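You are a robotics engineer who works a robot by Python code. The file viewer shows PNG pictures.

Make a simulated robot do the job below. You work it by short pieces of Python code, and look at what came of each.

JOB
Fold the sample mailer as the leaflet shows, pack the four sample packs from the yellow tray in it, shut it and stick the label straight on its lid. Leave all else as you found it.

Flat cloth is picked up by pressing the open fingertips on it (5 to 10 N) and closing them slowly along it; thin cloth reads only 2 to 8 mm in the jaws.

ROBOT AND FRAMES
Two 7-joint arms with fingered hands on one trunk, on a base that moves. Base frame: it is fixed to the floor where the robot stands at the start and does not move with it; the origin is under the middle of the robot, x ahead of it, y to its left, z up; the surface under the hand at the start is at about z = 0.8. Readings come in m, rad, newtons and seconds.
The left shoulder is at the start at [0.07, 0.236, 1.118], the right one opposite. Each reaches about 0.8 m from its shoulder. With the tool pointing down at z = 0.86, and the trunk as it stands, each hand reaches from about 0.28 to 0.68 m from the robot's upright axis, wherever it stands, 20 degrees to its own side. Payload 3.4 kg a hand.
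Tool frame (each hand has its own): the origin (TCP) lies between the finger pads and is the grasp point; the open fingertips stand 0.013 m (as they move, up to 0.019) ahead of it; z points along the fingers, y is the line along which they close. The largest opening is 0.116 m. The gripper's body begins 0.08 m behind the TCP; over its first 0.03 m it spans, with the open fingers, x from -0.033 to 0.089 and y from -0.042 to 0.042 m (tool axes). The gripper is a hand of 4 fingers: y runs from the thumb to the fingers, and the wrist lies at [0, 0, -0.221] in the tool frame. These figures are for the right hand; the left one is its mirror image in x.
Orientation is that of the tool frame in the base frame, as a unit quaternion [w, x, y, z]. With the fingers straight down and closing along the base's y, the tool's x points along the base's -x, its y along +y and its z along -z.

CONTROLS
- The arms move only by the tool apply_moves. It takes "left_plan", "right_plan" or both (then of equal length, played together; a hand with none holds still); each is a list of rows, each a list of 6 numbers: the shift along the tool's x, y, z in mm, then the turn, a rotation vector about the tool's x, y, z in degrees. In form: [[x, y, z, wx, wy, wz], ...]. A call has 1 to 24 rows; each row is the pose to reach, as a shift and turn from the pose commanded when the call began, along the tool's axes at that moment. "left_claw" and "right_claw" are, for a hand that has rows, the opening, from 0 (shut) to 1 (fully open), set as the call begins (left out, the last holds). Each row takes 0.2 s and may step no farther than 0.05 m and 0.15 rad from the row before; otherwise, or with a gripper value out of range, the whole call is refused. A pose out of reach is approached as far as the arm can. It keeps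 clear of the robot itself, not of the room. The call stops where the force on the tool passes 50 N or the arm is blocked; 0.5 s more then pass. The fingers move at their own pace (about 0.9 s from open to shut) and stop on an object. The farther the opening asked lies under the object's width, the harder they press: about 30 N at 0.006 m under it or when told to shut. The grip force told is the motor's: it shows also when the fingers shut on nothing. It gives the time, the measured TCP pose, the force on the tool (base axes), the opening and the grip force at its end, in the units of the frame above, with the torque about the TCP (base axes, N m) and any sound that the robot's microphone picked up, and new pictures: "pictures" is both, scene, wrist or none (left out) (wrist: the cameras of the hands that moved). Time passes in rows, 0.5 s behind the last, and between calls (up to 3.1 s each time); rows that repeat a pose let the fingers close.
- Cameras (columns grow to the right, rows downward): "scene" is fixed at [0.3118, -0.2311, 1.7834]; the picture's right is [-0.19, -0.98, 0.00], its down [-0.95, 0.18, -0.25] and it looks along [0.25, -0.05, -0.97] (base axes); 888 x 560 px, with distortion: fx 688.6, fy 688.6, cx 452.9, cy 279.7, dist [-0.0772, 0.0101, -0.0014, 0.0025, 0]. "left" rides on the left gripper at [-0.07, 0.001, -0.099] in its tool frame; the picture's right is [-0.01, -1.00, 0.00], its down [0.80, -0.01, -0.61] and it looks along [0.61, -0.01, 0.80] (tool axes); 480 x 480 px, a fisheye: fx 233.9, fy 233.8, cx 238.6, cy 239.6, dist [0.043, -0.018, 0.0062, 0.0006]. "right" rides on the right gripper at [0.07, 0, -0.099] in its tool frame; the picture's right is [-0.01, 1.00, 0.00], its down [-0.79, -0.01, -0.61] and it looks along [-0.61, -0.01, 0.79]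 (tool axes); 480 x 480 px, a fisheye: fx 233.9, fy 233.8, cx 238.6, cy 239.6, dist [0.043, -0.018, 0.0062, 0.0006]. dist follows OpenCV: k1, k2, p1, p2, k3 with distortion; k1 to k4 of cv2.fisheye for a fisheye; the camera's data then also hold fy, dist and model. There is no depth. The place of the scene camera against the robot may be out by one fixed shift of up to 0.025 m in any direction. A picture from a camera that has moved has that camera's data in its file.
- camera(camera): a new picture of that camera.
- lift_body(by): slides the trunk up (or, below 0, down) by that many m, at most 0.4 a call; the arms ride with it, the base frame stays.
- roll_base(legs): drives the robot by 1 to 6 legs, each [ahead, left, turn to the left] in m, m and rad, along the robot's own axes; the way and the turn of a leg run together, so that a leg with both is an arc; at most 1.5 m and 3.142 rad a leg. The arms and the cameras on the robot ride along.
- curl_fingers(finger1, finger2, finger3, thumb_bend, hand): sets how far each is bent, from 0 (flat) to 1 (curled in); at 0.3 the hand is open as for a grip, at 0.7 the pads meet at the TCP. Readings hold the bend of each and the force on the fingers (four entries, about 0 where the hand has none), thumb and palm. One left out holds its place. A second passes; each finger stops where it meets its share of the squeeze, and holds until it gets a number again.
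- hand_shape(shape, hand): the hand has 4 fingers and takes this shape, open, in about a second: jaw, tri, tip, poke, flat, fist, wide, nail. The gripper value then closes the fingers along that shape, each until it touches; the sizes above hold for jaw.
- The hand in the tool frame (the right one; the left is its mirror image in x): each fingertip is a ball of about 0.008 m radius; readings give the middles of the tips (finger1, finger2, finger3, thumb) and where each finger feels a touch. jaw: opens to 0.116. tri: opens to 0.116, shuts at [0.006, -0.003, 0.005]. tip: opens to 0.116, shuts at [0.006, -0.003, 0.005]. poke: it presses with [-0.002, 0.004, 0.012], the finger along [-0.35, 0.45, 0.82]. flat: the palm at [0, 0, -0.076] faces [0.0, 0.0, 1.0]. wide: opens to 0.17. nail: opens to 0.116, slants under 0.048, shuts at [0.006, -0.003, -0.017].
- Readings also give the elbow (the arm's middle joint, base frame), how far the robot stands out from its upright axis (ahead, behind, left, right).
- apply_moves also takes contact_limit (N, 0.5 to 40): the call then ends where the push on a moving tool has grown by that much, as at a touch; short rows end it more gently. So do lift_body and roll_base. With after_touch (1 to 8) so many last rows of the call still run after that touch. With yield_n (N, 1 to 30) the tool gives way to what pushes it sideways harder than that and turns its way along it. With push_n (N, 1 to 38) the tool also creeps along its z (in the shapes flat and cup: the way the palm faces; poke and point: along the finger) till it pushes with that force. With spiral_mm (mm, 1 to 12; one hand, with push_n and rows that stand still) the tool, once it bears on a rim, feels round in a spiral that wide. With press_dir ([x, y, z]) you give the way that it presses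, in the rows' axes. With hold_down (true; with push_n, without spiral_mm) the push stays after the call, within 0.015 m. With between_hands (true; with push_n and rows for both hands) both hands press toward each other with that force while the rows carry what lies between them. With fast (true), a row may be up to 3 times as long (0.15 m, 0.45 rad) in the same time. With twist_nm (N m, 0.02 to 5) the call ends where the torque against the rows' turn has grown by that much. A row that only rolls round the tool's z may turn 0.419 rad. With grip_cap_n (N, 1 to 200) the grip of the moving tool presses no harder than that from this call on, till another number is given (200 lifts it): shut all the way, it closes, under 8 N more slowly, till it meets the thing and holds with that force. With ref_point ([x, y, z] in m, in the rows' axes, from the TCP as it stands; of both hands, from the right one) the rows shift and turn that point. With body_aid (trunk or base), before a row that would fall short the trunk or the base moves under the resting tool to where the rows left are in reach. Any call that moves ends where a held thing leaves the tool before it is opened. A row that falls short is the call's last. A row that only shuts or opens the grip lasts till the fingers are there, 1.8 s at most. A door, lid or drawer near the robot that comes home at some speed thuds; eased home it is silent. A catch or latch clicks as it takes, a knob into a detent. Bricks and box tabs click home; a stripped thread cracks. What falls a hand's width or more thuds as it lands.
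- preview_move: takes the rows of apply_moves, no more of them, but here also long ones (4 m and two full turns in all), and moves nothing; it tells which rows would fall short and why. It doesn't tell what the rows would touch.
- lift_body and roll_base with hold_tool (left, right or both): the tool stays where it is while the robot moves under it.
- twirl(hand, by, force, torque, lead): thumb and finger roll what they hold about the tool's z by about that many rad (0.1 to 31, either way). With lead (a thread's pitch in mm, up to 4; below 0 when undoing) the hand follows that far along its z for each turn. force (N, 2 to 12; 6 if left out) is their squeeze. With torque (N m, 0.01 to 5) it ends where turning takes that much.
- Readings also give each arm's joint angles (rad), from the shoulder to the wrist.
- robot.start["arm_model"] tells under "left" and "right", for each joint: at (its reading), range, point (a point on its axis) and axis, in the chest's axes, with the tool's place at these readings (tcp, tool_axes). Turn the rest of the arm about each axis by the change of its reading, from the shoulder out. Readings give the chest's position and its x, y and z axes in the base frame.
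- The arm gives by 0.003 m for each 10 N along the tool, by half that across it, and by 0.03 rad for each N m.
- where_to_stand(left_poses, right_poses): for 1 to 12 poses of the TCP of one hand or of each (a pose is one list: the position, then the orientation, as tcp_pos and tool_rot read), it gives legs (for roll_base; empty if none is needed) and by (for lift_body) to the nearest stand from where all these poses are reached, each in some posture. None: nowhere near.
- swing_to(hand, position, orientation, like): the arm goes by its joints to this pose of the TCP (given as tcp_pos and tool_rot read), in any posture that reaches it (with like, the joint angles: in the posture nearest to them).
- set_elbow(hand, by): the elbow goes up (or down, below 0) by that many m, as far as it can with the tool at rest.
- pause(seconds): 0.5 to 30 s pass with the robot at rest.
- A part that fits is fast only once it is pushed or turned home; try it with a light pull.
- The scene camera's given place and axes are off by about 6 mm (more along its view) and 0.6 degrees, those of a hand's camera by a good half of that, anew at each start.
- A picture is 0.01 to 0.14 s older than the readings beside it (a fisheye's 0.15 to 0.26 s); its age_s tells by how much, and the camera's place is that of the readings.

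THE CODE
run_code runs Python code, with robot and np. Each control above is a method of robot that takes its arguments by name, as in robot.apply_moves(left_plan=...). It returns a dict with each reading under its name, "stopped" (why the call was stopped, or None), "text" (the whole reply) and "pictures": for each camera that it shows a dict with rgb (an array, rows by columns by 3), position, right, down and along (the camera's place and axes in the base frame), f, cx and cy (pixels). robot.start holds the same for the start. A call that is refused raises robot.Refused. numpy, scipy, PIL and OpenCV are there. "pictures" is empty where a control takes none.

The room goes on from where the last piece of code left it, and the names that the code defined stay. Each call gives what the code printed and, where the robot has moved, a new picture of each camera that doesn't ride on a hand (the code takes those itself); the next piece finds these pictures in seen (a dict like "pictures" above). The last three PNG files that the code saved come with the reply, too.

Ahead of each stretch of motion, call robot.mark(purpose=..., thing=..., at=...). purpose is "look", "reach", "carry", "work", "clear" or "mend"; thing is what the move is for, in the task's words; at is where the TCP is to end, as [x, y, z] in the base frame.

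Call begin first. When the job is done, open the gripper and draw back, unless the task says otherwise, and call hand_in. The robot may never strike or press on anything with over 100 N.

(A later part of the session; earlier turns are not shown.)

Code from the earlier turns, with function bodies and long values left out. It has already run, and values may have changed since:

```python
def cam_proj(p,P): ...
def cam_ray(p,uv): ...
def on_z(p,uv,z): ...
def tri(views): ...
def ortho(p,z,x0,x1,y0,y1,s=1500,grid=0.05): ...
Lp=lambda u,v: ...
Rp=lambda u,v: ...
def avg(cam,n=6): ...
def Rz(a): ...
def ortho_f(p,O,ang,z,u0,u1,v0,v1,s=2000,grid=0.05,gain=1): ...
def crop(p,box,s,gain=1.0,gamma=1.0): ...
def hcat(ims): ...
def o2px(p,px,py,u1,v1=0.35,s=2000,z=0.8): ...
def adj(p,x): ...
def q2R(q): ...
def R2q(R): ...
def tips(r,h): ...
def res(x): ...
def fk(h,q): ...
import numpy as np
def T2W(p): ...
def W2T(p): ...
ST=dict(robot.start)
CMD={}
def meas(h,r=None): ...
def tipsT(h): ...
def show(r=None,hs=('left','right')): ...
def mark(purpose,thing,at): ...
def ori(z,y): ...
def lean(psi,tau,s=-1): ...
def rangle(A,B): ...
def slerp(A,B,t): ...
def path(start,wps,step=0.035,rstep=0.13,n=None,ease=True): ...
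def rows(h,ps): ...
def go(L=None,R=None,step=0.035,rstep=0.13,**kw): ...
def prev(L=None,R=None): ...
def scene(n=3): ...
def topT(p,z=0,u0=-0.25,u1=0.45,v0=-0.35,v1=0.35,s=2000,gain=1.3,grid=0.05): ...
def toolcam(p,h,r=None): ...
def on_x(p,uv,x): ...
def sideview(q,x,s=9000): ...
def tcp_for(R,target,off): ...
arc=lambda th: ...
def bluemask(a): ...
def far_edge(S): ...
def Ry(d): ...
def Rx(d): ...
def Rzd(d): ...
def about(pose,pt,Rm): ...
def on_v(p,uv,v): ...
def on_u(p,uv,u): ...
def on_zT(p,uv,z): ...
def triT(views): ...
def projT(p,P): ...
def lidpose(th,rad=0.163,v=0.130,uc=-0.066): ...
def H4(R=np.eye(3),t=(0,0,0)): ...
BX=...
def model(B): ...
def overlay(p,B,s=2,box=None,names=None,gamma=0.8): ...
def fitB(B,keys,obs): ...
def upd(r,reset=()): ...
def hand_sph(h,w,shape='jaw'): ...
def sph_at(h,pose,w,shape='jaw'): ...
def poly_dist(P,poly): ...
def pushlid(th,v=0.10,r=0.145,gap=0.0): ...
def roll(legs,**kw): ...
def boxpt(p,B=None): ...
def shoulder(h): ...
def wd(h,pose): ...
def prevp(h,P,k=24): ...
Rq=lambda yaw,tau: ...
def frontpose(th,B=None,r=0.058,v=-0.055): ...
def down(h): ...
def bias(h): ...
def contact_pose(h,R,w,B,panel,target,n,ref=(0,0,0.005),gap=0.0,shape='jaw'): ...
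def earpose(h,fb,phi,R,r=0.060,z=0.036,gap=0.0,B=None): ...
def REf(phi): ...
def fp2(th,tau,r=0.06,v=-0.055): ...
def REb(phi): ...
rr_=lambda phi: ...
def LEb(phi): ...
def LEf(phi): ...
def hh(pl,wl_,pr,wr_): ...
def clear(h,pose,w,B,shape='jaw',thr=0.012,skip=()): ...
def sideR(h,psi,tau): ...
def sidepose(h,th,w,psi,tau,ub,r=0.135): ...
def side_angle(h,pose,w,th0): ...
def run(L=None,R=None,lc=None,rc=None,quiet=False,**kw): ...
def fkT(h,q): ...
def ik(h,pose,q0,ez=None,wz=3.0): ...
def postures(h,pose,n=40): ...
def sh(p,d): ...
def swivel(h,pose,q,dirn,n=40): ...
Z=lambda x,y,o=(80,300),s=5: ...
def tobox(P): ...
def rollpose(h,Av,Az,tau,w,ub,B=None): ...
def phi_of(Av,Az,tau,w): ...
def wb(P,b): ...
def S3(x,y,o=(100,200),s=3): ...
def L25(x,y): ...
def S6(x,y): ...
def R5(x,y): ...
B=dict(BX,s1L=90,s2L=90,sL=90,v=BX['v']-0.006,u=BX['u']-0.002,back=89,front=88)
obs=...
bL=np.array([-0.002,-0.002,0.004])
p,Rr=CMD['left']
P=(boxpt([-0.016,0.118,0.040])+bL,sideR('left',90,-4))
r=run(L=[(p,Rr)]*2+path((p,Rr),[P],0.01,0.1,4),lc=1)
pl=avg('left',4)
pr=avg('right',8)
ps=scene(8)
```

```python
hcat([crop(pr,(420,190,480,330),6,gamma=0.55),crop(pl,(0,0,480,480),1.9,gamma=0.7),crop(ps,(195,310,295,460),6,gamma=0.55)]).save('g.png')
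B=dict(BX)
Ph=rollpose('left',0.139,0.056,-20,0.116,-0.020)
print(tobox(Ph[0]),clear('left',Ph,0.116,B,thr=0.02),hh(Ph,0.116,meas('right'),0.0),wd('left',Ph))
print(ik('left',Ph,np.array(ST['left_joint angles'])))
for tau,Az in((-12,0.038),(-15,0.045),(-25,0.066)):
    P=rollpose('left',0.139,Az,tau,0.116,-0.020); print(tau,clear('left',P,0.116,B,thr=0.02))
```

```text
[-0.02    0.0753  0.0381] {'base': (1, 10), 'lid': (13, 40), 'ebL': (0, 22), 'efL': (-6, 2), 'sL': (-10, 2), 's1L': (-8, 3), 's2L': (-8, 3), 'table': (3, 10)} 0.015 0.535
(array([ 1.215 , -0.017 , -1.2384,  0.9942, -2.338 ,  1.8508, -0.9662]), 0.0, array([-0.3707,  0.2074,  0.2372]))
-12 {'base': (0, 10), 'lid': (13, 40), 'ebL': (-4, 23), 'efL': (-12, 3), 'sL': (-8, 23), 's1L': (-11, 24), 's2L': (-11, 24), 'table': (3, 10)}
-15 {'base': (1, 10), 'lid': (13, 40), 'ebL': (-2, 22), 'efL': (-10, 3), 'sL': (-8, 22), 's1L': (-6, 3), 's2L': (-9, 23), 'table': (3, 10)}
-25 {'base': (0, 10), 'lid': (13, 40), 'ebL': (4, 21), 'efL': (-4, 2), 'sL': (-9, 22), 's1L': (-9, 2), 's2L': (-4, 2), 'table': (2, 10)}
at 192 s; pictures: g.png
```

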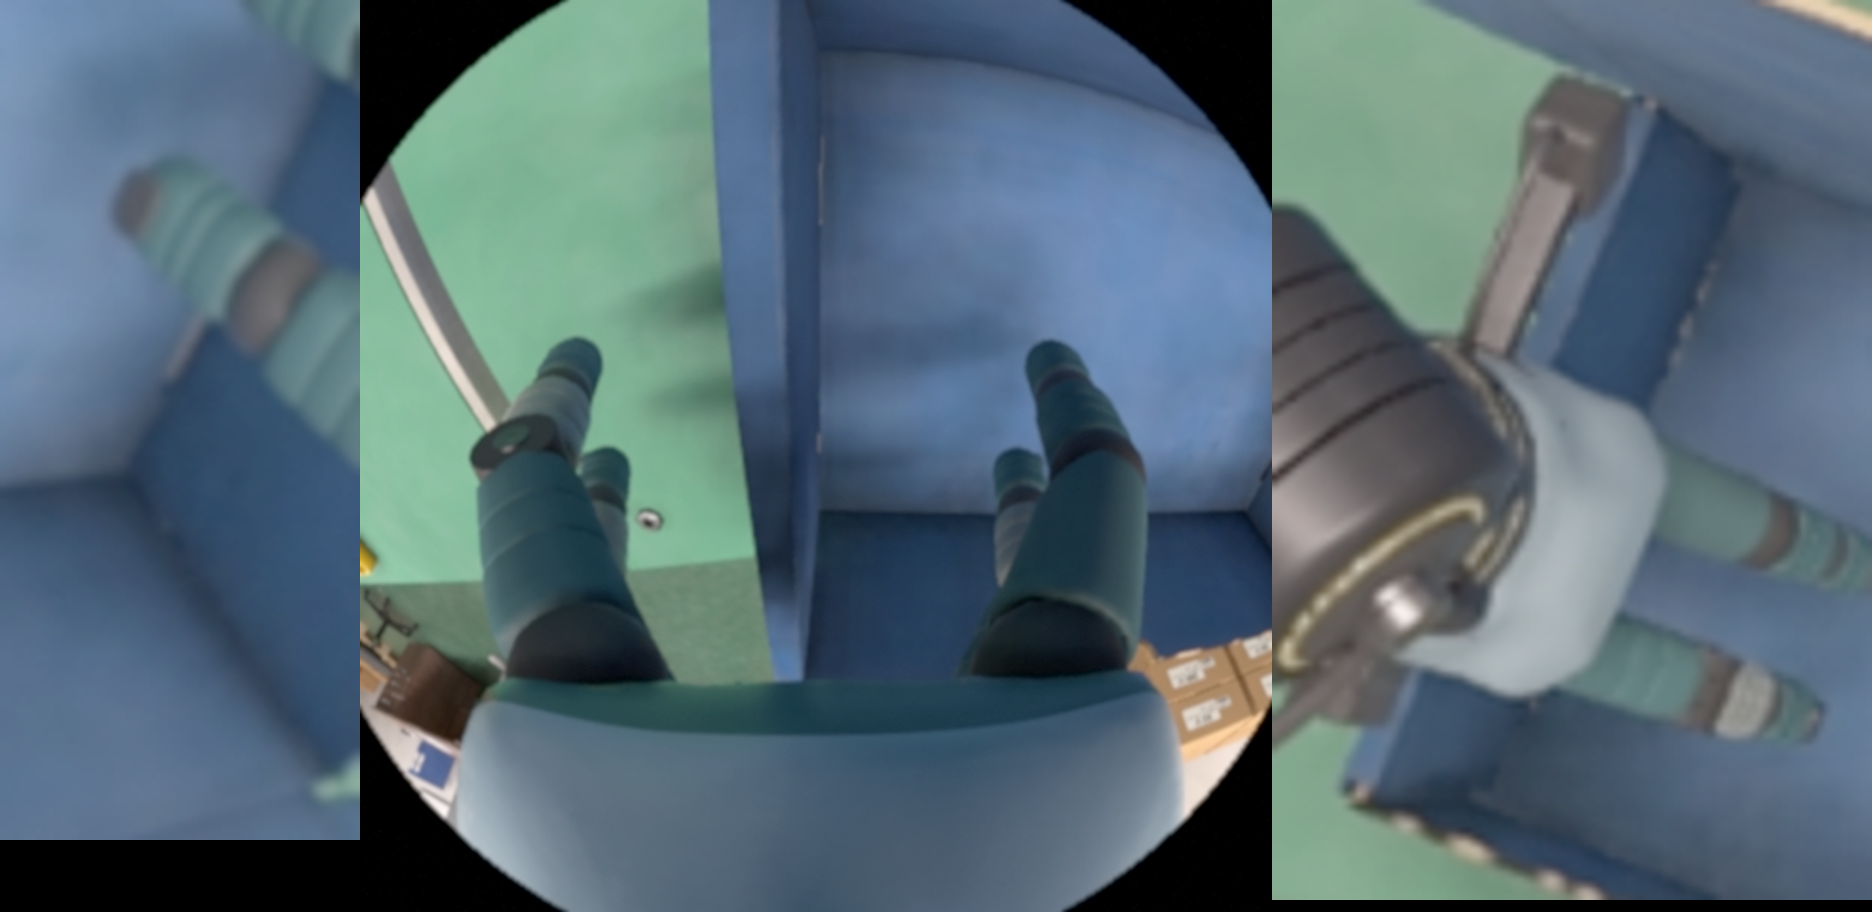

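```python
B=dict(BX); w=0.047
for v,tau in((0.118,-4),(0.112,-5),(0.108,-5),(0.112,-8)):
    Rr=sideR('left',90,tau); P=(tcp_for(Rr,boxpt([-0.018,v-0.066,0.0105]),[0,-0.066,0.005]),Rr)
    print(v,tau,tobox(P[0]).round(3),clear('left',P,0.116,B,thr=0.012))
def bp(h,p,tau,psi=90): return (boxpt(p),sideR(h,psi,tau))
WR=[bp('right',[0,-0.119,0.104],3),bp('right',[-0.05,-0.18,0.118],32),bp('right',[-0.122,-0.255,0.06],72),bp('right',[-0.122,-0.273,-0.05],90),bp('right',[-0.095,-0.273,-0.066],90),bp('right',[-0.048,-0.273,-0.064],90)]
PR=path(meas('right'),WR,0.035,0.14); print(len(PR))
q=np.array(ST['right_joint angles'])
for i,P in enumerate(PR):
    q,e,el=ik('right',P,q); print(i,tobox(P[0]).round(3),clear('right',P,w,B,thr=0.014),wd('right',P),e,q.round(2),el.round(2))
prevp('right',PR)
```

```text
0.118 -4 [-0.018  0.117  0.02 ] {'base': (0, 10), 'lid': (11, 40), 'dL': (12, 40), 'sL': (11, 6), 's1L': (11, 6), 'table': (3, 10)}
0.112 -5 [-0.018  0.111  0.021] {'base': (0, 10), 'lid': (11, 40), 'sL': (6, 6), 's1L': (6, 6), 's2L': (12, 6), 'table': (3, 10)}
0.108 -5 [-0.018  0.107  0.021] {'base': (0, 10), 'lid': (11, 40), 'efL': (10, 6), 'sL': (4, 6), 's1L': (4, 6), 's2L': (9, 6), 'table': (3, 10)}
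0.112 -8 [-0.018  0.111  0.025] {'base': (0, 10), 'lid': (11, 40), 'sL': (7, 5), 's1L': (7, 5), 's2L': (12, 6), 'table': (3, 10)}
17
0 [-0.002 -0.118  0.065] {} 0.455 0.0 [ 1.25  0.58 -1.25  1.54  1.31 -1.68 -0.4 ] [-0.4  -0.36  0.26]
1 [-0.    -0.119  0.099] {} 0.451 0.0 [ 1.29  0.6  -1.21  1.56  1.36 -1.72 -0.4 ] [-0.4  -0.37  0.27]
2 [-0.012 -0.133  0.107] {} 0.424 0.0 [ 1.24  0.74 -1.14  1.7   1.42 -1.64 -0.4 ] [-0.42 -0.4   0.26]
3 [-0.025 -0.15   0.111] {} 0.396 0.0 [ 1.15  0.9  -1.07  1.84  1.5  -1.52 -0.43] [-0.45 -0.43  0.26]
4 [-0.039 -0.166  0.115] {} 0.372 0.0 [ 1.06  1.07 -1.    1.95  1.6  -1.37 -0.5 ] [-0.49 -0.46  0.26]
5 [-0.053 -0.183  0.116] {} 0.354 0.0 [ 0.96  1.24 -0.96  2.03  1.74 -1.19 -0.62] [-0.53 -0.48  0.27]
6 [-0.067 -0.197  0.105] {} 0.342 0.0 [ 0.84  1.4  -0.97  2.08  1.92 -0.97 -0.82] [-0.57 -0.5   0.29]
7 [-0.081 -0.212  0.093] {} 0.339 0.0 [ 0.75  1.54 -1.03  2.1   2.18 -0.8  -1.12] [-0.6  -0.5   0.31]
8 [-0.095 -0.227  0.082] {} 0.343 0.0 [ 0.7   1.62 -1.13  2.08  2.52 -0.72 -1.52] [-0.62 -0.51  0.32]
9 [-0.109 -0.242  0.07 ] {} 0.354 0.0 [ 0.68  1.65 -1.26  2.03  2.85 -0.75 -1.91] [-0.62 -0.51  0.33]
10 [-0.122 -0.256  0.056] {} 0.373 0.31 [ 1.94  1.72 -2.57  1.96  2.86 -0.87 -2.03] [-0.65 -0.5   0.29]
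11 [-0.122 -0.261  0.022] {} 0.409 3.33 [ 1.88  1.74 -2.57  1.95  2.86 -0.85 -2.09] [-0.65 -0.5   0.29]
12 [-0.122 -0.267 -0.012] {} 0.449 6.46 [ 1.83  1.75 -2.57  1.94  2.86 -0.84 -2.14] [-0.66 -0.5   0.29]
13 [-0.122 -0.272 -0.046] {'s2R': (14, 23)} 0.491 9.67 [ 1.79  1.75 -2.57  1.92  2.86 -0.83 -2.18] [-0.66 -0.5   0.29]
14 [-0.096 -0.273 -0.065] {'s2R': (12, 23)} 0.523 11.61 [ 1.8   1.68 -2.57  1.89  2.86 -0.78 -2.15] [-0.64 -0.51  0.3 ]
15 [-0.062 -0.273 -0.065] {'s2R': (11, 23)} 0.543 12.59 [ 1.84  1.63 -2.57  1.85  2.86 -0.75 -2.09] [-0.63 -0.51  0.3 ]
16 [-0.048 -0.273 -0.064] {'s2R': (10, 3)} 0.552 13.0 [ 1.86  1.61 -2.57  1.84  2.86 -0.74 -2.06] [-0.62 -0.51  0.3 ]
every row is in reach
at 192 s; pictures: scene
```

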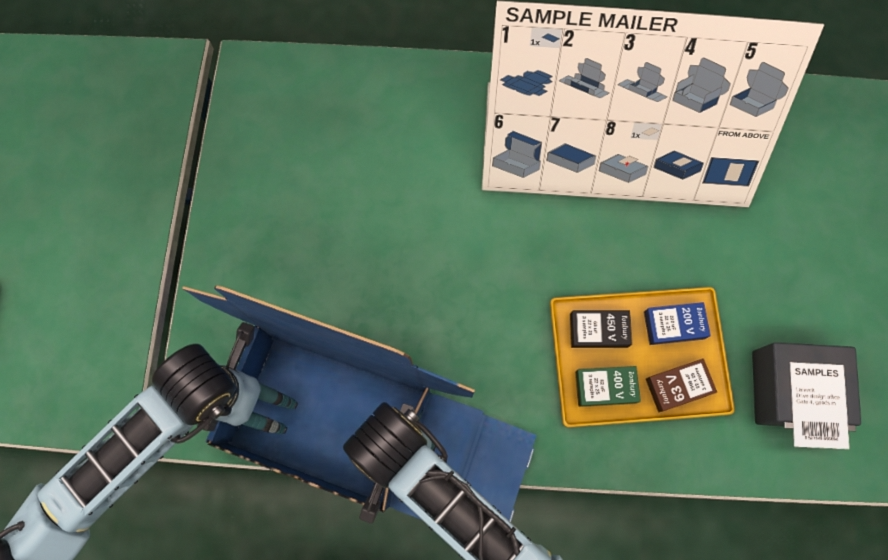

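```python
WS=[sidepose('right',th,w,90,tau,ub,r) for th,tau,ub,r in[(5,90,-0.048,0.146),(20,90,-0.048,0.14),(38,90,-0.048,0.134),(55,90,-0.042,0.128),(72,89,-0.022,0.12),(86,88,-0.008,0.113)]]
WT=[rollpose('right',Av,Az,tau,w,-0.006) for Av,Az,tau in[(0.1395,0.050,80),(0.139,0.049,60),(0.139,0.048,40),(0.139,0.044,25),(0.139,0.042,14),(0.139,0.040,5)]]
PS=path(WR[-1],WS,0.03,0.14); PT=path(WS[-1],WT,0.02,0.12)
for ez in(0.15,0.10):
    q=np.array(ST['right_joint angles']); print('ez',ez)
    q,e,el=ik('right',meas('right'),q,ez=ez+0.04); print('start',e,q.round(2),el.round(2))
    for i,P in enumerate(PR+PS+PT):
        q,e,el=ik('right',P,q,ez=ez if i<len(PR+PS) else ez+0.05)
        if i%3==1: print(i,tobox(P[0]).round(3),wd('right',P),e,q.round(2),el.round(2))
for P in WS: print(tobox(P[0]).round(3),side_angle('right',P,w,60),clear('right',P,w,dict(B,sR=side_angle('right',P,w,60)),thr=0.014))
```

```text
ez 0.15
start 0.0 [ 0.96  0.45 -0.9   1.52  0.98 -1.87 -0.5 ] [-0.41 -0.33  0.19]
1 [-0.    -0.119  0.099] 0.451 0.01 [ 0.97  0.41 -0.73  1.56  0.97 -2.01 -0.53] [-0.41 -0.32  0.2 ]
4 [-0.039 -0.166  0.115] 0.372 0.0 [ 0.57  0.64 -0.3   1.95  1.21 -1.84 -0.58] [-0.49 -0.39  0.15]
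7 [-0.081 -0.212  0.093] 0.339 0.0 [-0.07  0.87  0.13  2.1   1.64 -1.38 -0.89] [-0.62 -0.44  0.15]
10 [-0.122 -0.256  0.056] 0.373 0.0 [-0.52  0.79  0.34  1.94  2.1  -1.26 -1.5 ] [-0.7  -0.43  0.15]
13 [-0.122 -0.272 -0.046] 0.491 0.0 [-0.21  0.91 -0.34  1.32  2.68 -1.34 -2.21] [-0.64 -0.44  0.15]
16 [-0.048 -0.273 -0.064] 0.552 0.0 [ 0.34  0.84 -0.85  0.82  2.86 -1.5  -2.29] [-0.55 -0.42  0.14]
19 [-0.048 -0.268  0.008] 0.502 0.0 [ 0.03  0.92 -0.35  1.25  2.65 -1.37 -2.02] [-0.6  -0.44  0.15]
22 [-0.04  -0.211  0.07 ] 0.456 0.0 [ 0.    0.91 -0.24  1.53  2.55 -1.18 -1.79] [-0.6  -0.44  0.15]
25 [-0.008 -0.151  0.082] 0.463 0.0 [ 0.27  0.86 -0.47  1.49  2.51 -1.05 -1.71] [-0.56 -0.43  0.15]
28 [-0.006 -0.134  0.081] 0.435 0.0 [ 0.53  1.04 -0.78  1.65  2.35 -0.86 -1.45] [-0.54 -0.46  0.2 ]
31 [-0.006 -0.124  0.076] 0.415 0.0 [ 0.64  0.97 -0.73  1.75  1.79 -1.01 -0.93] [-0.51 -0.45  0.2 ]
34 [-0.006 -0.116  0.067] 0.416 0.0 [ 0.81  0.82 -0.81  1.74  1.44 -1.31 -0.62] [-0.47 -0.42  0.2 ]
37 [-0.006 -0.11   0.054] 0.436 0.0 [ 0.94  0.62 -0.9   1.64  1.19 -1.63 -0.49] [-0.43 -0.37  0.2 ]
ez 0.1
start 0.0 [ 0.81  0.3  -0.64  1.52  0.72 -2.01 -0.63] [-0.42 -0.3   0.16]
1 [-0.    -0.119  0.099] 0.451 0.01 [ 0.97  0.41 -0.73  1.56  0.97 -2.01 -0.53] [-0.41 -0.32  0.2 ]
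4 [-0.039 -0.166  0.115] 0.372 0.0 [ 0.52  0.44 -0.16  1.95  1.04 -2.01 -0.66] [-0.48 -0.35  0.12]
7 [-0.081 -0.212  0.093] 0.339 0.0 [-0.01  0.59  0.22  2.1   1.45 -1.65 -0.9 ] [-0.61 -0.39  0.1 ]
10 [-0.122 -0.256  0.056] 0.373 0.0 [-0.39  0.52  0.42  1.94  1.87 -1.5  -1.39] [-0.7  -0.38  0.1 ]
13 [-0.122 -0.272 -0.046] 0.491 0.0 [-0.26  0.59  0.09  1.32  2.24 -1.53 -1.98] [-0.66 -0.39  0.1 ]
16 [-0.048 -0.273 -0.064] 0.552 0.0 [ 0.16  0.57 -0.08  0.82  2.2  -1.65 -2.07] [-0.57 -0.38  0.1 ]
19 [-0.048 -0.268  0.008] 0.502 0.0 [-0.02  0.6   0.1   1.25  2.2  -1.56 -1.8 ] [-0.61 -0.39  0.1 ]
22 [-0.04  -0.211  0.07 ] 0.456 0.0 [-0.03  0.61  0.07  1.53  2.18 -1.37 -1.59] [-0.61 -0.39  0.1 ]
25 [-0.008 -0.151  0.082] 0.463 0.0 [ 0.16  0.57 -0.09  1.49  2.1  -1.26 -1.51] [-0.57 -0.38  0.1 ]
28 [-0.006 -0.134  0.081] 0.435 0.0 [ 0.31  0.84 -0.39  1.65  2.03 -1.04 -1.29] [-0.55 -0.43  0.15]
31 [-0.006 -0.124  0.076] 0.415 0.0 [ 0.44  0.77 -0.4   1.75  1.58 -1.23 -0.9 ] [-0.52 -0.41  0.15]
34 [-0.006 -0.116  0.067] 0.416 0.0 [ 0.61  0.62 -0.49  1.74  1.23 -1.54 -0.68] [-0.48 -0.38  0.15]
37 [-0.006 -0.11   0.054] 0.436 0.0 [ 0.74  0.41 -0.57  1.64  0.92 -1.85 -0.61] [-0.44 -0.33  0.15]
[-0.048 -0.279 -0.027] 7.0 {'s2R': (-1, 2)}
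[-0.048 -0.268  0.008] 20.0 {'s2R': (-2, 2)}
[-0.048 -0.244  0.045] 37.0 {'s2R': (-2, 0)}
[-0.042 -0.214  0.069] 54.0 {'s2R': (-2, 0), 'table': (14, 34)}
[-0.022 -0.18   0.081] 71.0 {'s2R': (-2, 20)}
[-0.008 -0.151  0.082] 85.0 {'efR': (14, 10), 'sR': (6, 10), 's2R': (-2, 20)}
at 192 s; pictures: none, as the robot has not moved
```

```python
for k,ez in((-1,0.18),(4,0.13),(5,0.12)):
    q=np.array(ST['right_joint angles']); print('lower after row',k)
    if k<0: q,e,el=ik('right',meas('right'),q,ez=ez)
    for i,P in enumerate(PR+PS+PT):
        q,e,el=ik('right',P,q)
        if i==k: q,e,el=ik('right',P,q,ez=ez)
        if i%4==0 or e>0.1: print(i,e,q.round(2),el.round(2))
print(robot.preview_move(right_plan=rows('right',[(p+bias('right'),R) for p,R in WR+WS+WT]))['text'])
```

```text
lower after row -1
0 0.0 [ 0.94  0.42 -0.8   1.54  0.95 -1.94 -0.52] [-0.41 -0.33  0.19]
4 0.0 [ 0.59  0.69 -0.35  1.95  1.26 -1.79 -0.56] [-0.49 -0.4   0.16]
8 0.0 [-0.17  0.56  0.33  2.08  1.58 -1.58 -1.05] [-0.64 -0.38  0.1 ]
12 0.0 [-0.26  0.31  0.44  1.57  1.84 -1.7  -1.69] [-0.67 -0.33  0.07]
16 0.0 [ 0.19  0.39  0.31  0.82  1.8  -1.81 -2.  ] [-0.56 -0.34  0.08]
20 0.0 [ 0.02  0.34  0.39  1.38  1.87 -1.72 -1.61] [-0.6  -0.33  0.07]
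24 0.0 [ 0.16  0.26  0.24  1.51  1.75 -1.55 -1.42] [-0.56 -0.31  0.07]
28 0.0 [ 0.22  0.34  0.1   1.65  1.52 -1.49 -1.19] [-0.55 -0.33  0.08]
32 0.0 [ 0.4   0.43 -0.14  1.76  1.2  -1.6  -0.87] [-0.51 -0.34  0.1 ]
36 0.0 [ 0.65  0.4  -0.44  1.69  0.93 -1.82 -0.67] [-0.46 -0.33  0.14]
lower after row 4
0 0.0 [ 1.25  0.58 -1.25  1.54  1.31 -1.68 -0.4 ] [-0.4  -0.36  0.26]
4 0.0 [ 0.54  0.54 -0.23  1.95  1.13 -1.93 -0.62] [-0.49 -0.37  0.13]
8 0.0 [-0.09  0.38  0.39  2.08  1.46 -1.75 -1.06] [-0.63 -0.34  0.07]
12 0.0 [-0.19  0.2   0.54  1.57  1.71 -1.82 -1.66] [-0.66 -0.3   0.06]
16 0.0 [ 0.21  0.33  0.44  0.82  1.66 -1.86 -1.99] [-0.55 -0.33  0.08]
20 0.0 [ 0.07  0.24  0.5   1.38  1.74 -1.82 -1.58] [-0.59 -0.31  0.06]
24 0.0 [ 0.19  0.14  0.35  1.51  1.62 -1.66 -1.4 ] [-0.55 -0.28  0.06]
28 0.0 [ 0.24  0.2   0.2   1.65  1.39 -1.61 -1.21] [-0.54 -0.29  0.07]
32 0.0 [ 0.38  0.3  -0.04  1.76  1.08 -1.71 -0.92] [-0.51 -0.31  0.09]
36 0.0 [ 0.6   0.3  -0.34  1.69  0.81 -1.9  -0.74] [-0.46 -0.3   0.12]
lower after row 5
0 0.0 [ 1.25  0.58 -1.25  1.54  1.31 -1.68 -0.4 ] [-0.4  -0.36  0.26]
4 0.0 [ 1.06  1.07 -1.    1.95  1.6  -1.37 -0.5 ] [-0.49 -0.46  0.26]
8 0.0 [-0.11  0.43  0.37  2.08  1.49 -1.7  -1.06] [-0.63 -0.36  0.08]
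12 0.0 [-0.21  0.23  0.51  1.57  1.75 -1.78 -1.67] [-0.66 -0.31  0.06]
16 0.0 [ 0.2   0.35  0.4   0.82  1.7  -1.85 -1.99] [-0.55 -0.34  0.08]
20 0.0 [ 0.06  0.27  0.47  1.38  1.78 -1.79 -1.59] [-0.59 -0.32  0.07]
24 0.0 [ 0.18  0.18  0.32  1.51  1.66 -1.63 -1.41] [-0.56 -0.29  0.07]
28 0.0 [ 0.24  0.24  0.18  1.65  1.43 -1.58 -1.2 ] [-0.54 -0.3   0.07]
32 0.0 [ 0.39  0.34 -0.06  1.76  1.11 -1.68 -0.91] [-0.51 -0.32  0.1 ]
36 0.0 [ 0.62  0.33 -0.37  1.69  0.84 -1.88 -0.72] [-0.46 -0.31  0.13]
every row is in reach
right fingertips at the last pose, as now bent (base frame): [[0.332, -0.141, 0.839], [0.363, -0.163, 0.839], [0.357, -0.174, 0.838], [0.328, -0.152, 0.838]]
at 192 s; pictures: scene
```

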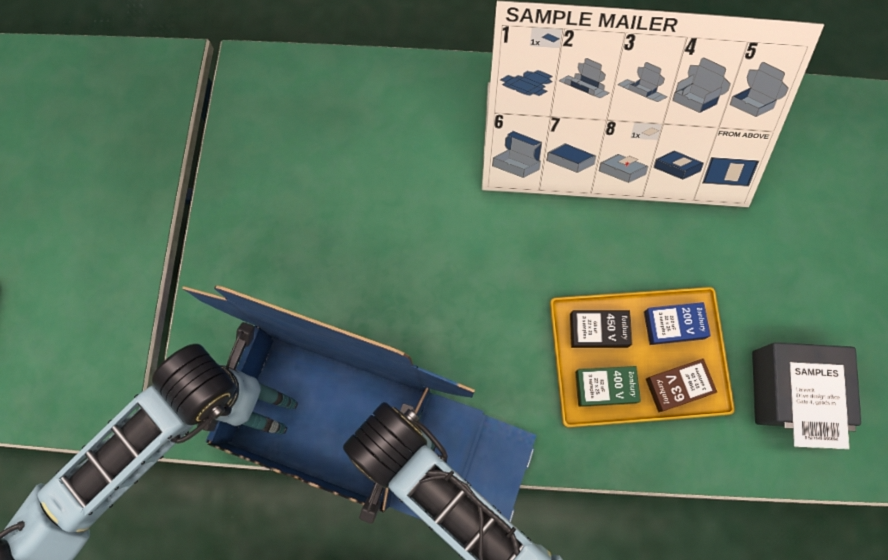

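```python
bL=bias('left'); Rr=sideR('left',90,-5)
P=(tcp_for(Rr,boxpt([-0.018,0.046,0.0125]),[0,-0.066,0.005])+bL,Rr)
mark('work','mailer base (hold down)',P[0]-bL)
r=run(L=path(CMD['left'],[P],0.012,0.1,3),quiet=True)
r=run(L=[CMD['left']]*5,push_n=14,hold_down=True,press_dir=down('left'))
print(tobox(tipsT('left')).round(4))
mark('reach','mailer right side panel',WR[-1][0])
r=robot.set_elbow(hand='right',by=-0.06); upd(r); show(r,('right',)); print(r['text'][:200])
```

```text
{'stopped': None, 'time': 194.4, "left joints allow a turn about the tool's z of": [1.92, -4.363]}
left p [-0.1372  0.0858  0.017 ] z [ 0.02  0.06 -1.  ] y [0.28 0.96 0.06] F [ 1.6  2.5 12. ] w 0.1158 g 0.1 ff [0.0, 0.0, 8.1, 0.1, 4.4, 0.0] err [0. 0. 0.]
   q [1.126, 0.195, -1.091, 1.105, -2.192, 1.714, -1.094] elb [-0.376  0.266  0.219]
[[ 0.0022  0.1782  0.0159]
 [-0.0372  0.1784  0.0163]
 [-0.0374  0.0456  0.0095]
 [ 0.0001  0.0466  0.0091]]
{'stopped': None, 'time': 195.5}
right p [-0.1864 -0.1378  0.0426] z [-0.  0. -1.] y [0.28 0.96 0.  ] F [ 1.7  0.2 12.7] w 0.0001 g 13.9 ff [14.9, 14.5, 15.0, 0.0, 15.5, 0.0] err [-0.8  1.8 -5.5]
   q [0.962, 0.447, -0.899, 1.522, 0.986, -1.868, -0.497] elb [-0.414 -0.332  0.192]
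time: 195.5
left_tcp_pos: [0.4469, 0.0375, 0.8179]
left_tool_rot: [0.008, 0.273, 0.962, 0.028]
left_contact_force: [1.1, 0.7, 13.3]
left_still pressing with: 14
left_torque: [-0.68, 0.46, 0.0]
left_gr
at 196 s; pictures: scene
```

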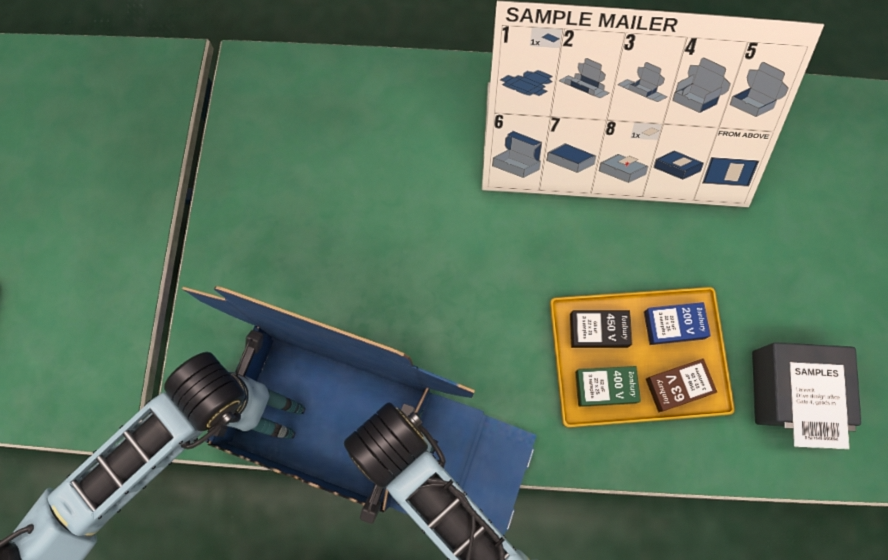

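```python
bR=np.array([-0.0005,0,0.0115]); w=0.047
p,Rr=CMD['right']; P0=(p+[0,0,0.006],Rr)
WR=[bp('right',[0,-0.119,0.106],3),bp('right',[-0.05,-0.18,0.120],32),bp('right',[-0.126,-0.255,0.062],72),bp('right',[-0.126,-0.273,-0.055],90)]
PP=[(p+[0,0,0.003],Rr),P0,P0]+path(P0,[wb(P,bR) for P in WR],0.035,0.14); print(len(PP)); prevp('right',PP)
r=run(R=PP,rc=w/0.116,grip_cap_n=30)
print(tobox(tipsT('right')).round(4)); show(None,('left',))
pr=avg('right',4); ps=scene(4)
hcat([overlay(pr,BX,1.8,names=['sR','s1R','s2R'],gamma=0.7),overlay(ps,BX,2.2,(160,230,640,560))]).save('g.png')
```

```text
18
every row is in reach
{'stopped': None, 'time': 200.4, "right joints allow a turn about the tool's z of": [5.236, -1.047]}
right p [-0.347  -0.259  -0.0512] z [ 0.27  0.96 -0.  ] y [0.01 0.   1.  ] F [-0.2 -0.1  0.1] w 0.0469 g 0.1 ff [0.0, 0.0, 0.1, 0.0, 0.1, 0.0] err [ 1.5 -4.5 -7.7]
   q [-0.26, 0.564, 0.124, 1.299, 2.204, -1.566, -1.979] elb [-0.662 -0.383  0.095]
[[-0.1427 -0.2718 -0.0201]
 [-0.1038 -0.2731 -0.0194]
 [-0.1052 -0.2718 -0.0821]
 [-0.1428 -0.2734 -0.0824]]
left p [-0.1376  0.0838  0.0155] z [ 0.02  0.06 -1.  ] y [0.28 0.96 0.06] F [ 0.7  2.3 14.9] w 0.1158 g 0.1 ff [0.0, 0.0, 5.3, 0.1, 8.6, 0.0] err [-0.4 -2.  -1.5]
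   q [1.126, 0.195, -1.091, 1.103, -2.189, 1.712, -1.098] elb [-0.376  0.266  0.219]
at 200 s; pictures: scene, g.png
```

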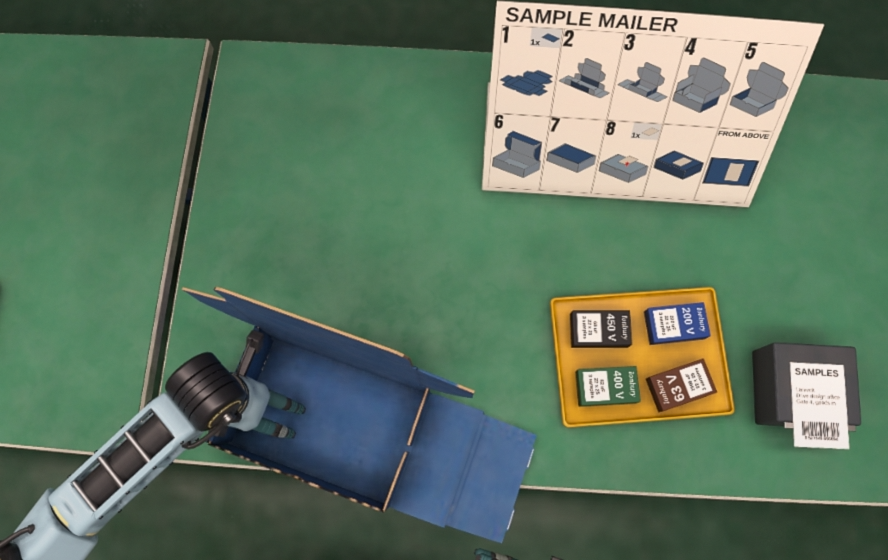

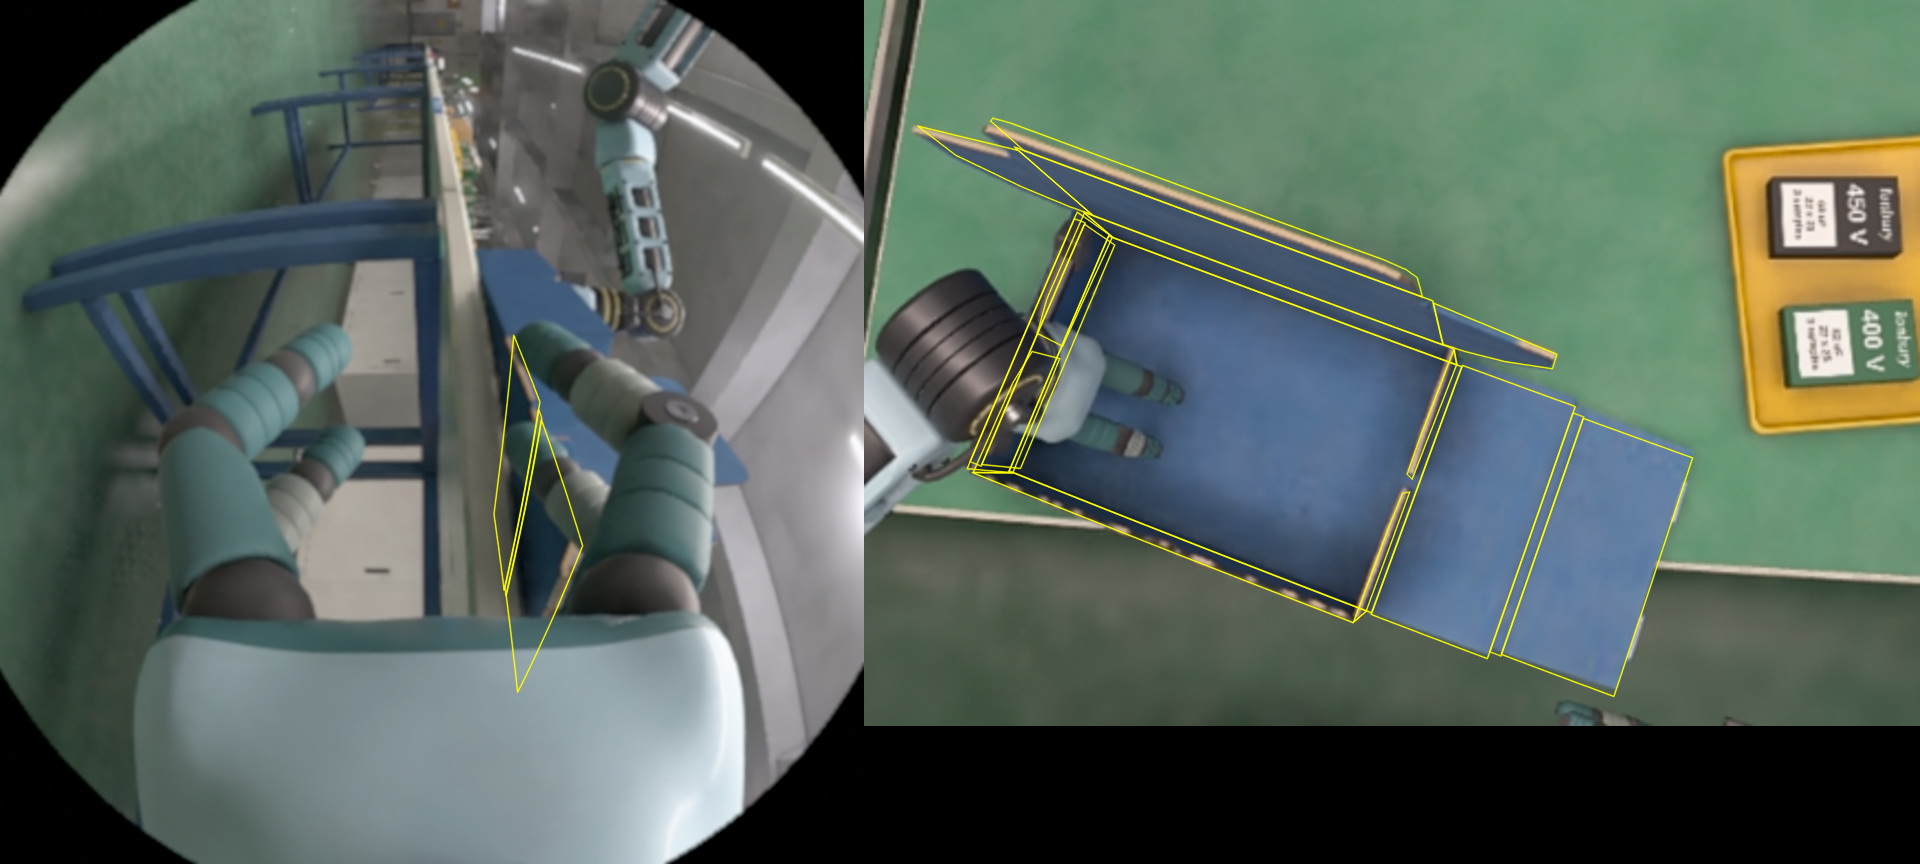

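```python
BX['u']+=0.001
bR=bias('right'); print(bR)
W1=[bp('right',[-0.100,-0.273,-0.066],90),bp('right',[-0.052,-0.275,-0.062],90)]
WS=[sidepose('right',th,w,90,tau,ub,r_) for th,tau,ub,r_ in[(5,90,-0.048,0.146),(20,90,-0.048,0.14),(38,90,-0.048,0.134),(55,90,-0.042,0.128),(72,89,-0.024,0.12),(84,88,-0.010,0.114)]]
PP=path(CMD['right'],[wb(P,bR) for P in W1+WS],0.025,0.14); print(len(PP)); prevp('right',PP)
mark('work','mailer right side wall',WS[-1][0])
r=run(R=PP)
print(tobox(tipsT('right')).round(4)); show(None,('left',))
pr=avg('right',4); pl=avg('left',4); ps=scene(4)
B=dict(BX,sR=84)
hcat([overlay(pr,B,1.8,names=['sR','s1R','s2R'],gamma=0.7),overlay(ps,B,2.2,(160,230,640,560))]).save('g.png')
```

```text
[-0.0015  0.0045  0.0077]
14
every row is in reach
{'stopped': None, 'time': 203.7, "right joints allow a turn about the tool's z of": [4.887, -1.571]}
right p [-0.2027 -0.1721  0.0781] z [ 0.28  0.96 -0.04] y [0.01 0.03 1.  ] F [-1.2 -1.6  1. ] w 0.0469 g 0.1 ff [0.0, 1.1, 0.0, 0.1, 0.0, 0.0] err [  1.6  -2.8 -11.7]
   q [0.14, 0.562, -0.079, 1.511, 2.084, -1.264, -1.508] elb [-0.571 -0.378  0.095]
[[-0.0296 -0.1494  0.1099]
 [ 0.009  -0.1474  0.11  ]
 [ 0.0084 -0.1495  0.0472]
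 [-0.0292 -0.1511  0.0467]]
left p [-0.1377  0.0836  0.0154] z [ 0.02  0.05 -1.  ] y [0.28 0.96 0.06] F [ 0.3  2.4 13.5] w 0.1154 g 0.1 ff [0.0, 0.1, 3.9, 0.1, 9.7, 0.0] err [-0.4 -2.2 -1.6]
   q [1.124, 0.197, -1.091, 1.108, -2.19, 1.71, -1.093] elb [-0.377  0.266  0.214]
at 204 s; pictures: scene, g.png
```

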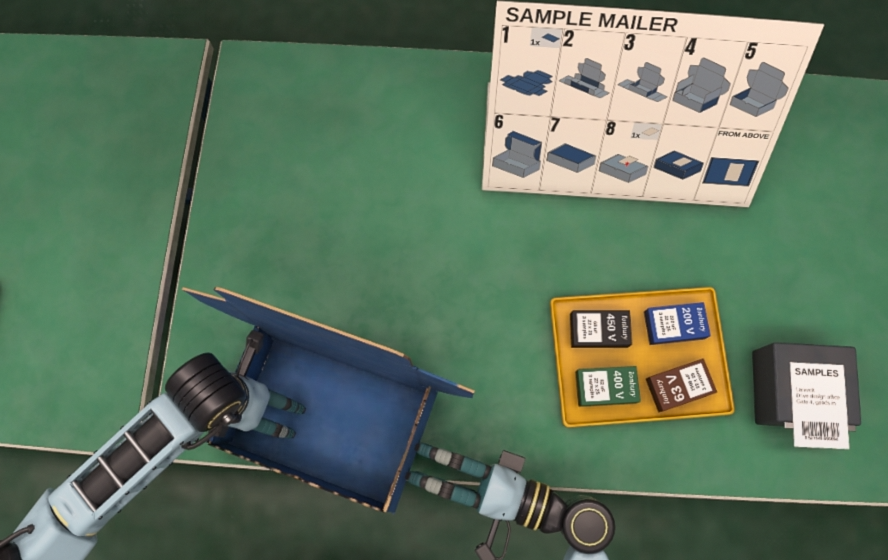

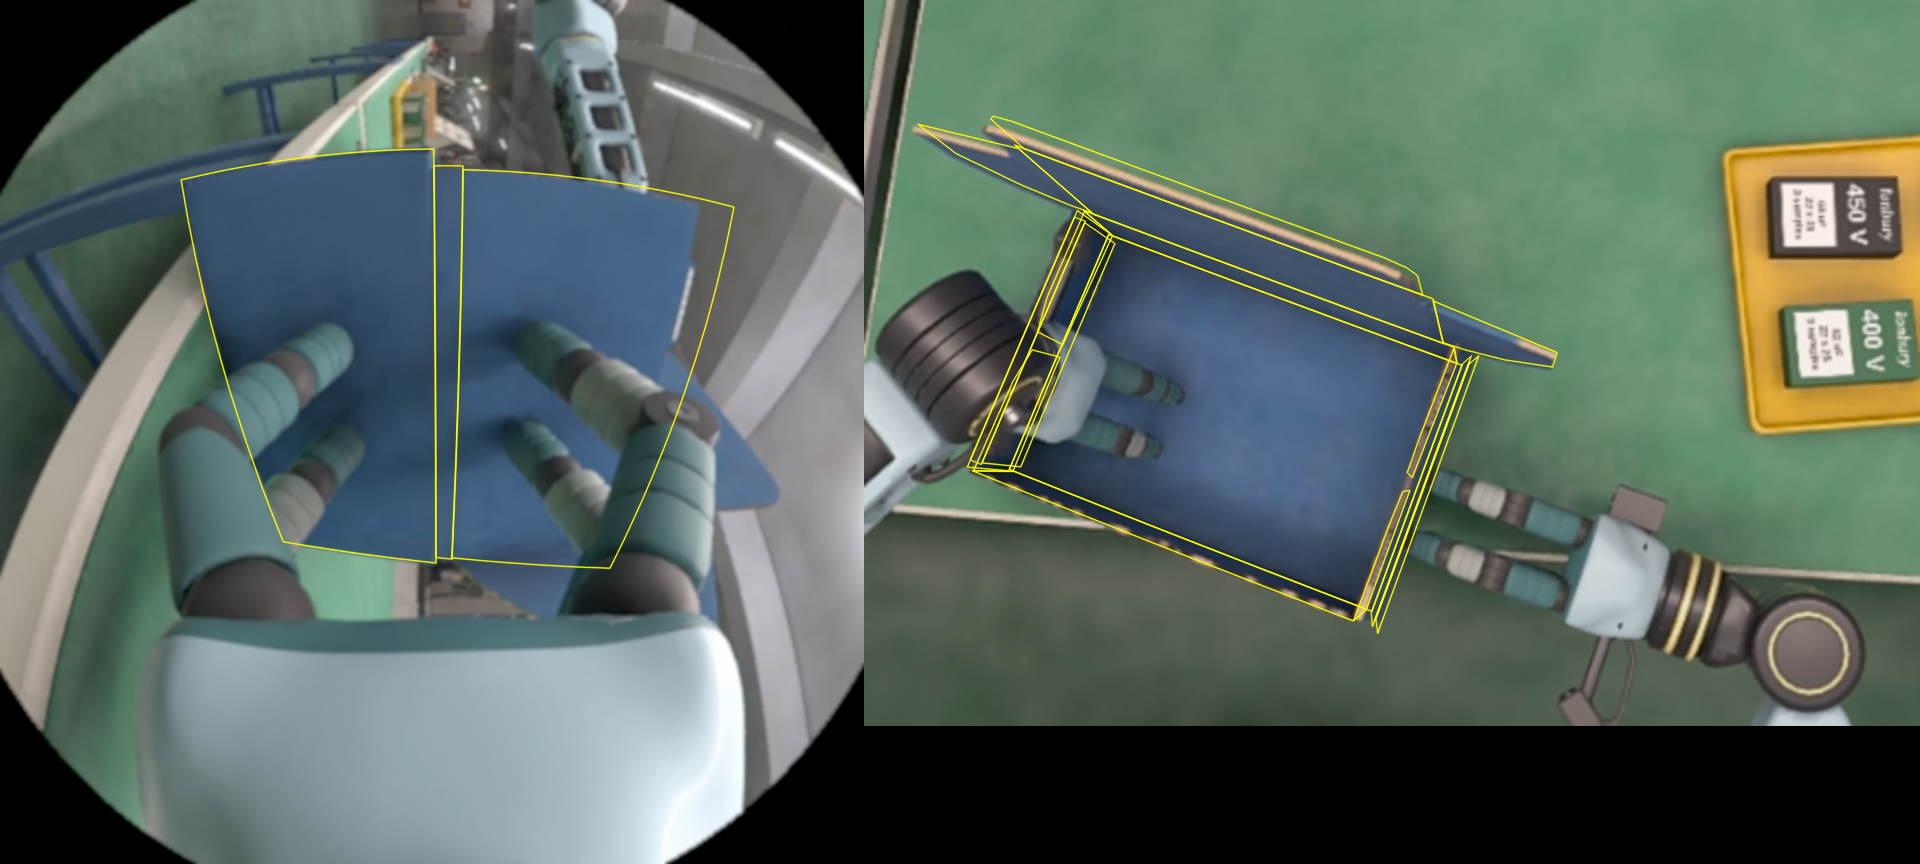

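```python
bR=bias('right'); print(bR); UB=-0.006
WT=[rollpose('right',Av,Az,tau,w,UB) for Av,Az,tau in[(0.143,0.050,80),(0.140,0.050,60),(0.1395,0.048,40),(0.139,0.044,25),(0.139,0.042,14),(0.139,0.040,5)]]
PP=path(CMD['right'],[wb(P,bR) for P in WT],0.015,0.11); print(len(PP)); prevp('right',PP)
mark('work','mailer right inner wall',WT[-1][0])
r=run(R=PP)
print(tobox(tipsT('right')).round(4),ST.get('right_touch')); show(None,('left',))
pr=avg('right',4); pl=avg('left',4); ps=scene(4)
B=dict(BX,sR=90,s1R=90,s2R=48)
hcat([crop(pr,(0,0,480,480),2,gamma=0.7),overlay(pr,B,2,names=['sR','s1R','s2R'],gamma=0.7)]).save('g.png')
```

```text
[-0.0016  0.0028  0.0117]
15
every row is in reach
{'stopped': None, 'time': 207.3, "right joints allow a turn about the tool's z of": [3.665, -2.618]}
right p [-0.1884 -0.1265  0.0507] z [ 0.01  0.08 -1.  ] y [0.27 0.96 0.08] F [-0.1  0.2  2.4] w 0.0478 g 0.1 ff [1.3, 1.4, 0.4, 0.0, 0.4, 0.1] err [-1.   0.1 -8.7]
   q [0.993, 0.496, -0.937, 1.566, 1.086, -1.789, -0.459] elb [-0.41  -0.346  0.198]
[[-0.0281 -0.0738  0.049 ]
 [ 0.0099 -0.0734  0.048 ]
 [ 0.0099 -0.1373  0.0423]
 [-0.0277 -0.1382  0.0433]] [[0.0192, 0.0266, 0.01], [-0.0191, 0.0266, 0.0091], [-0.0191, -0.025, 0.0048], [0.0186, -0.0257, 0.0051]]
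left p [-0.1376  0.0836  0.0154] z [ 0.02  0.05 -1.  ] y [0.28 0.96 0.06] F [ 0.8  0.7 14.2] w 0.1159 g 0.1 ff [0.0, 0.0, 7.9, 0.1, 5.4, 0.0] err [-0.3 -2.2 -1.6]
   q [1.126, 0.197, -1.089, 1.11, -2.189, 1.714, -1.093] elb [-0.377  0.266  0.214]
at 207 s; pictures: scene, g.png
```

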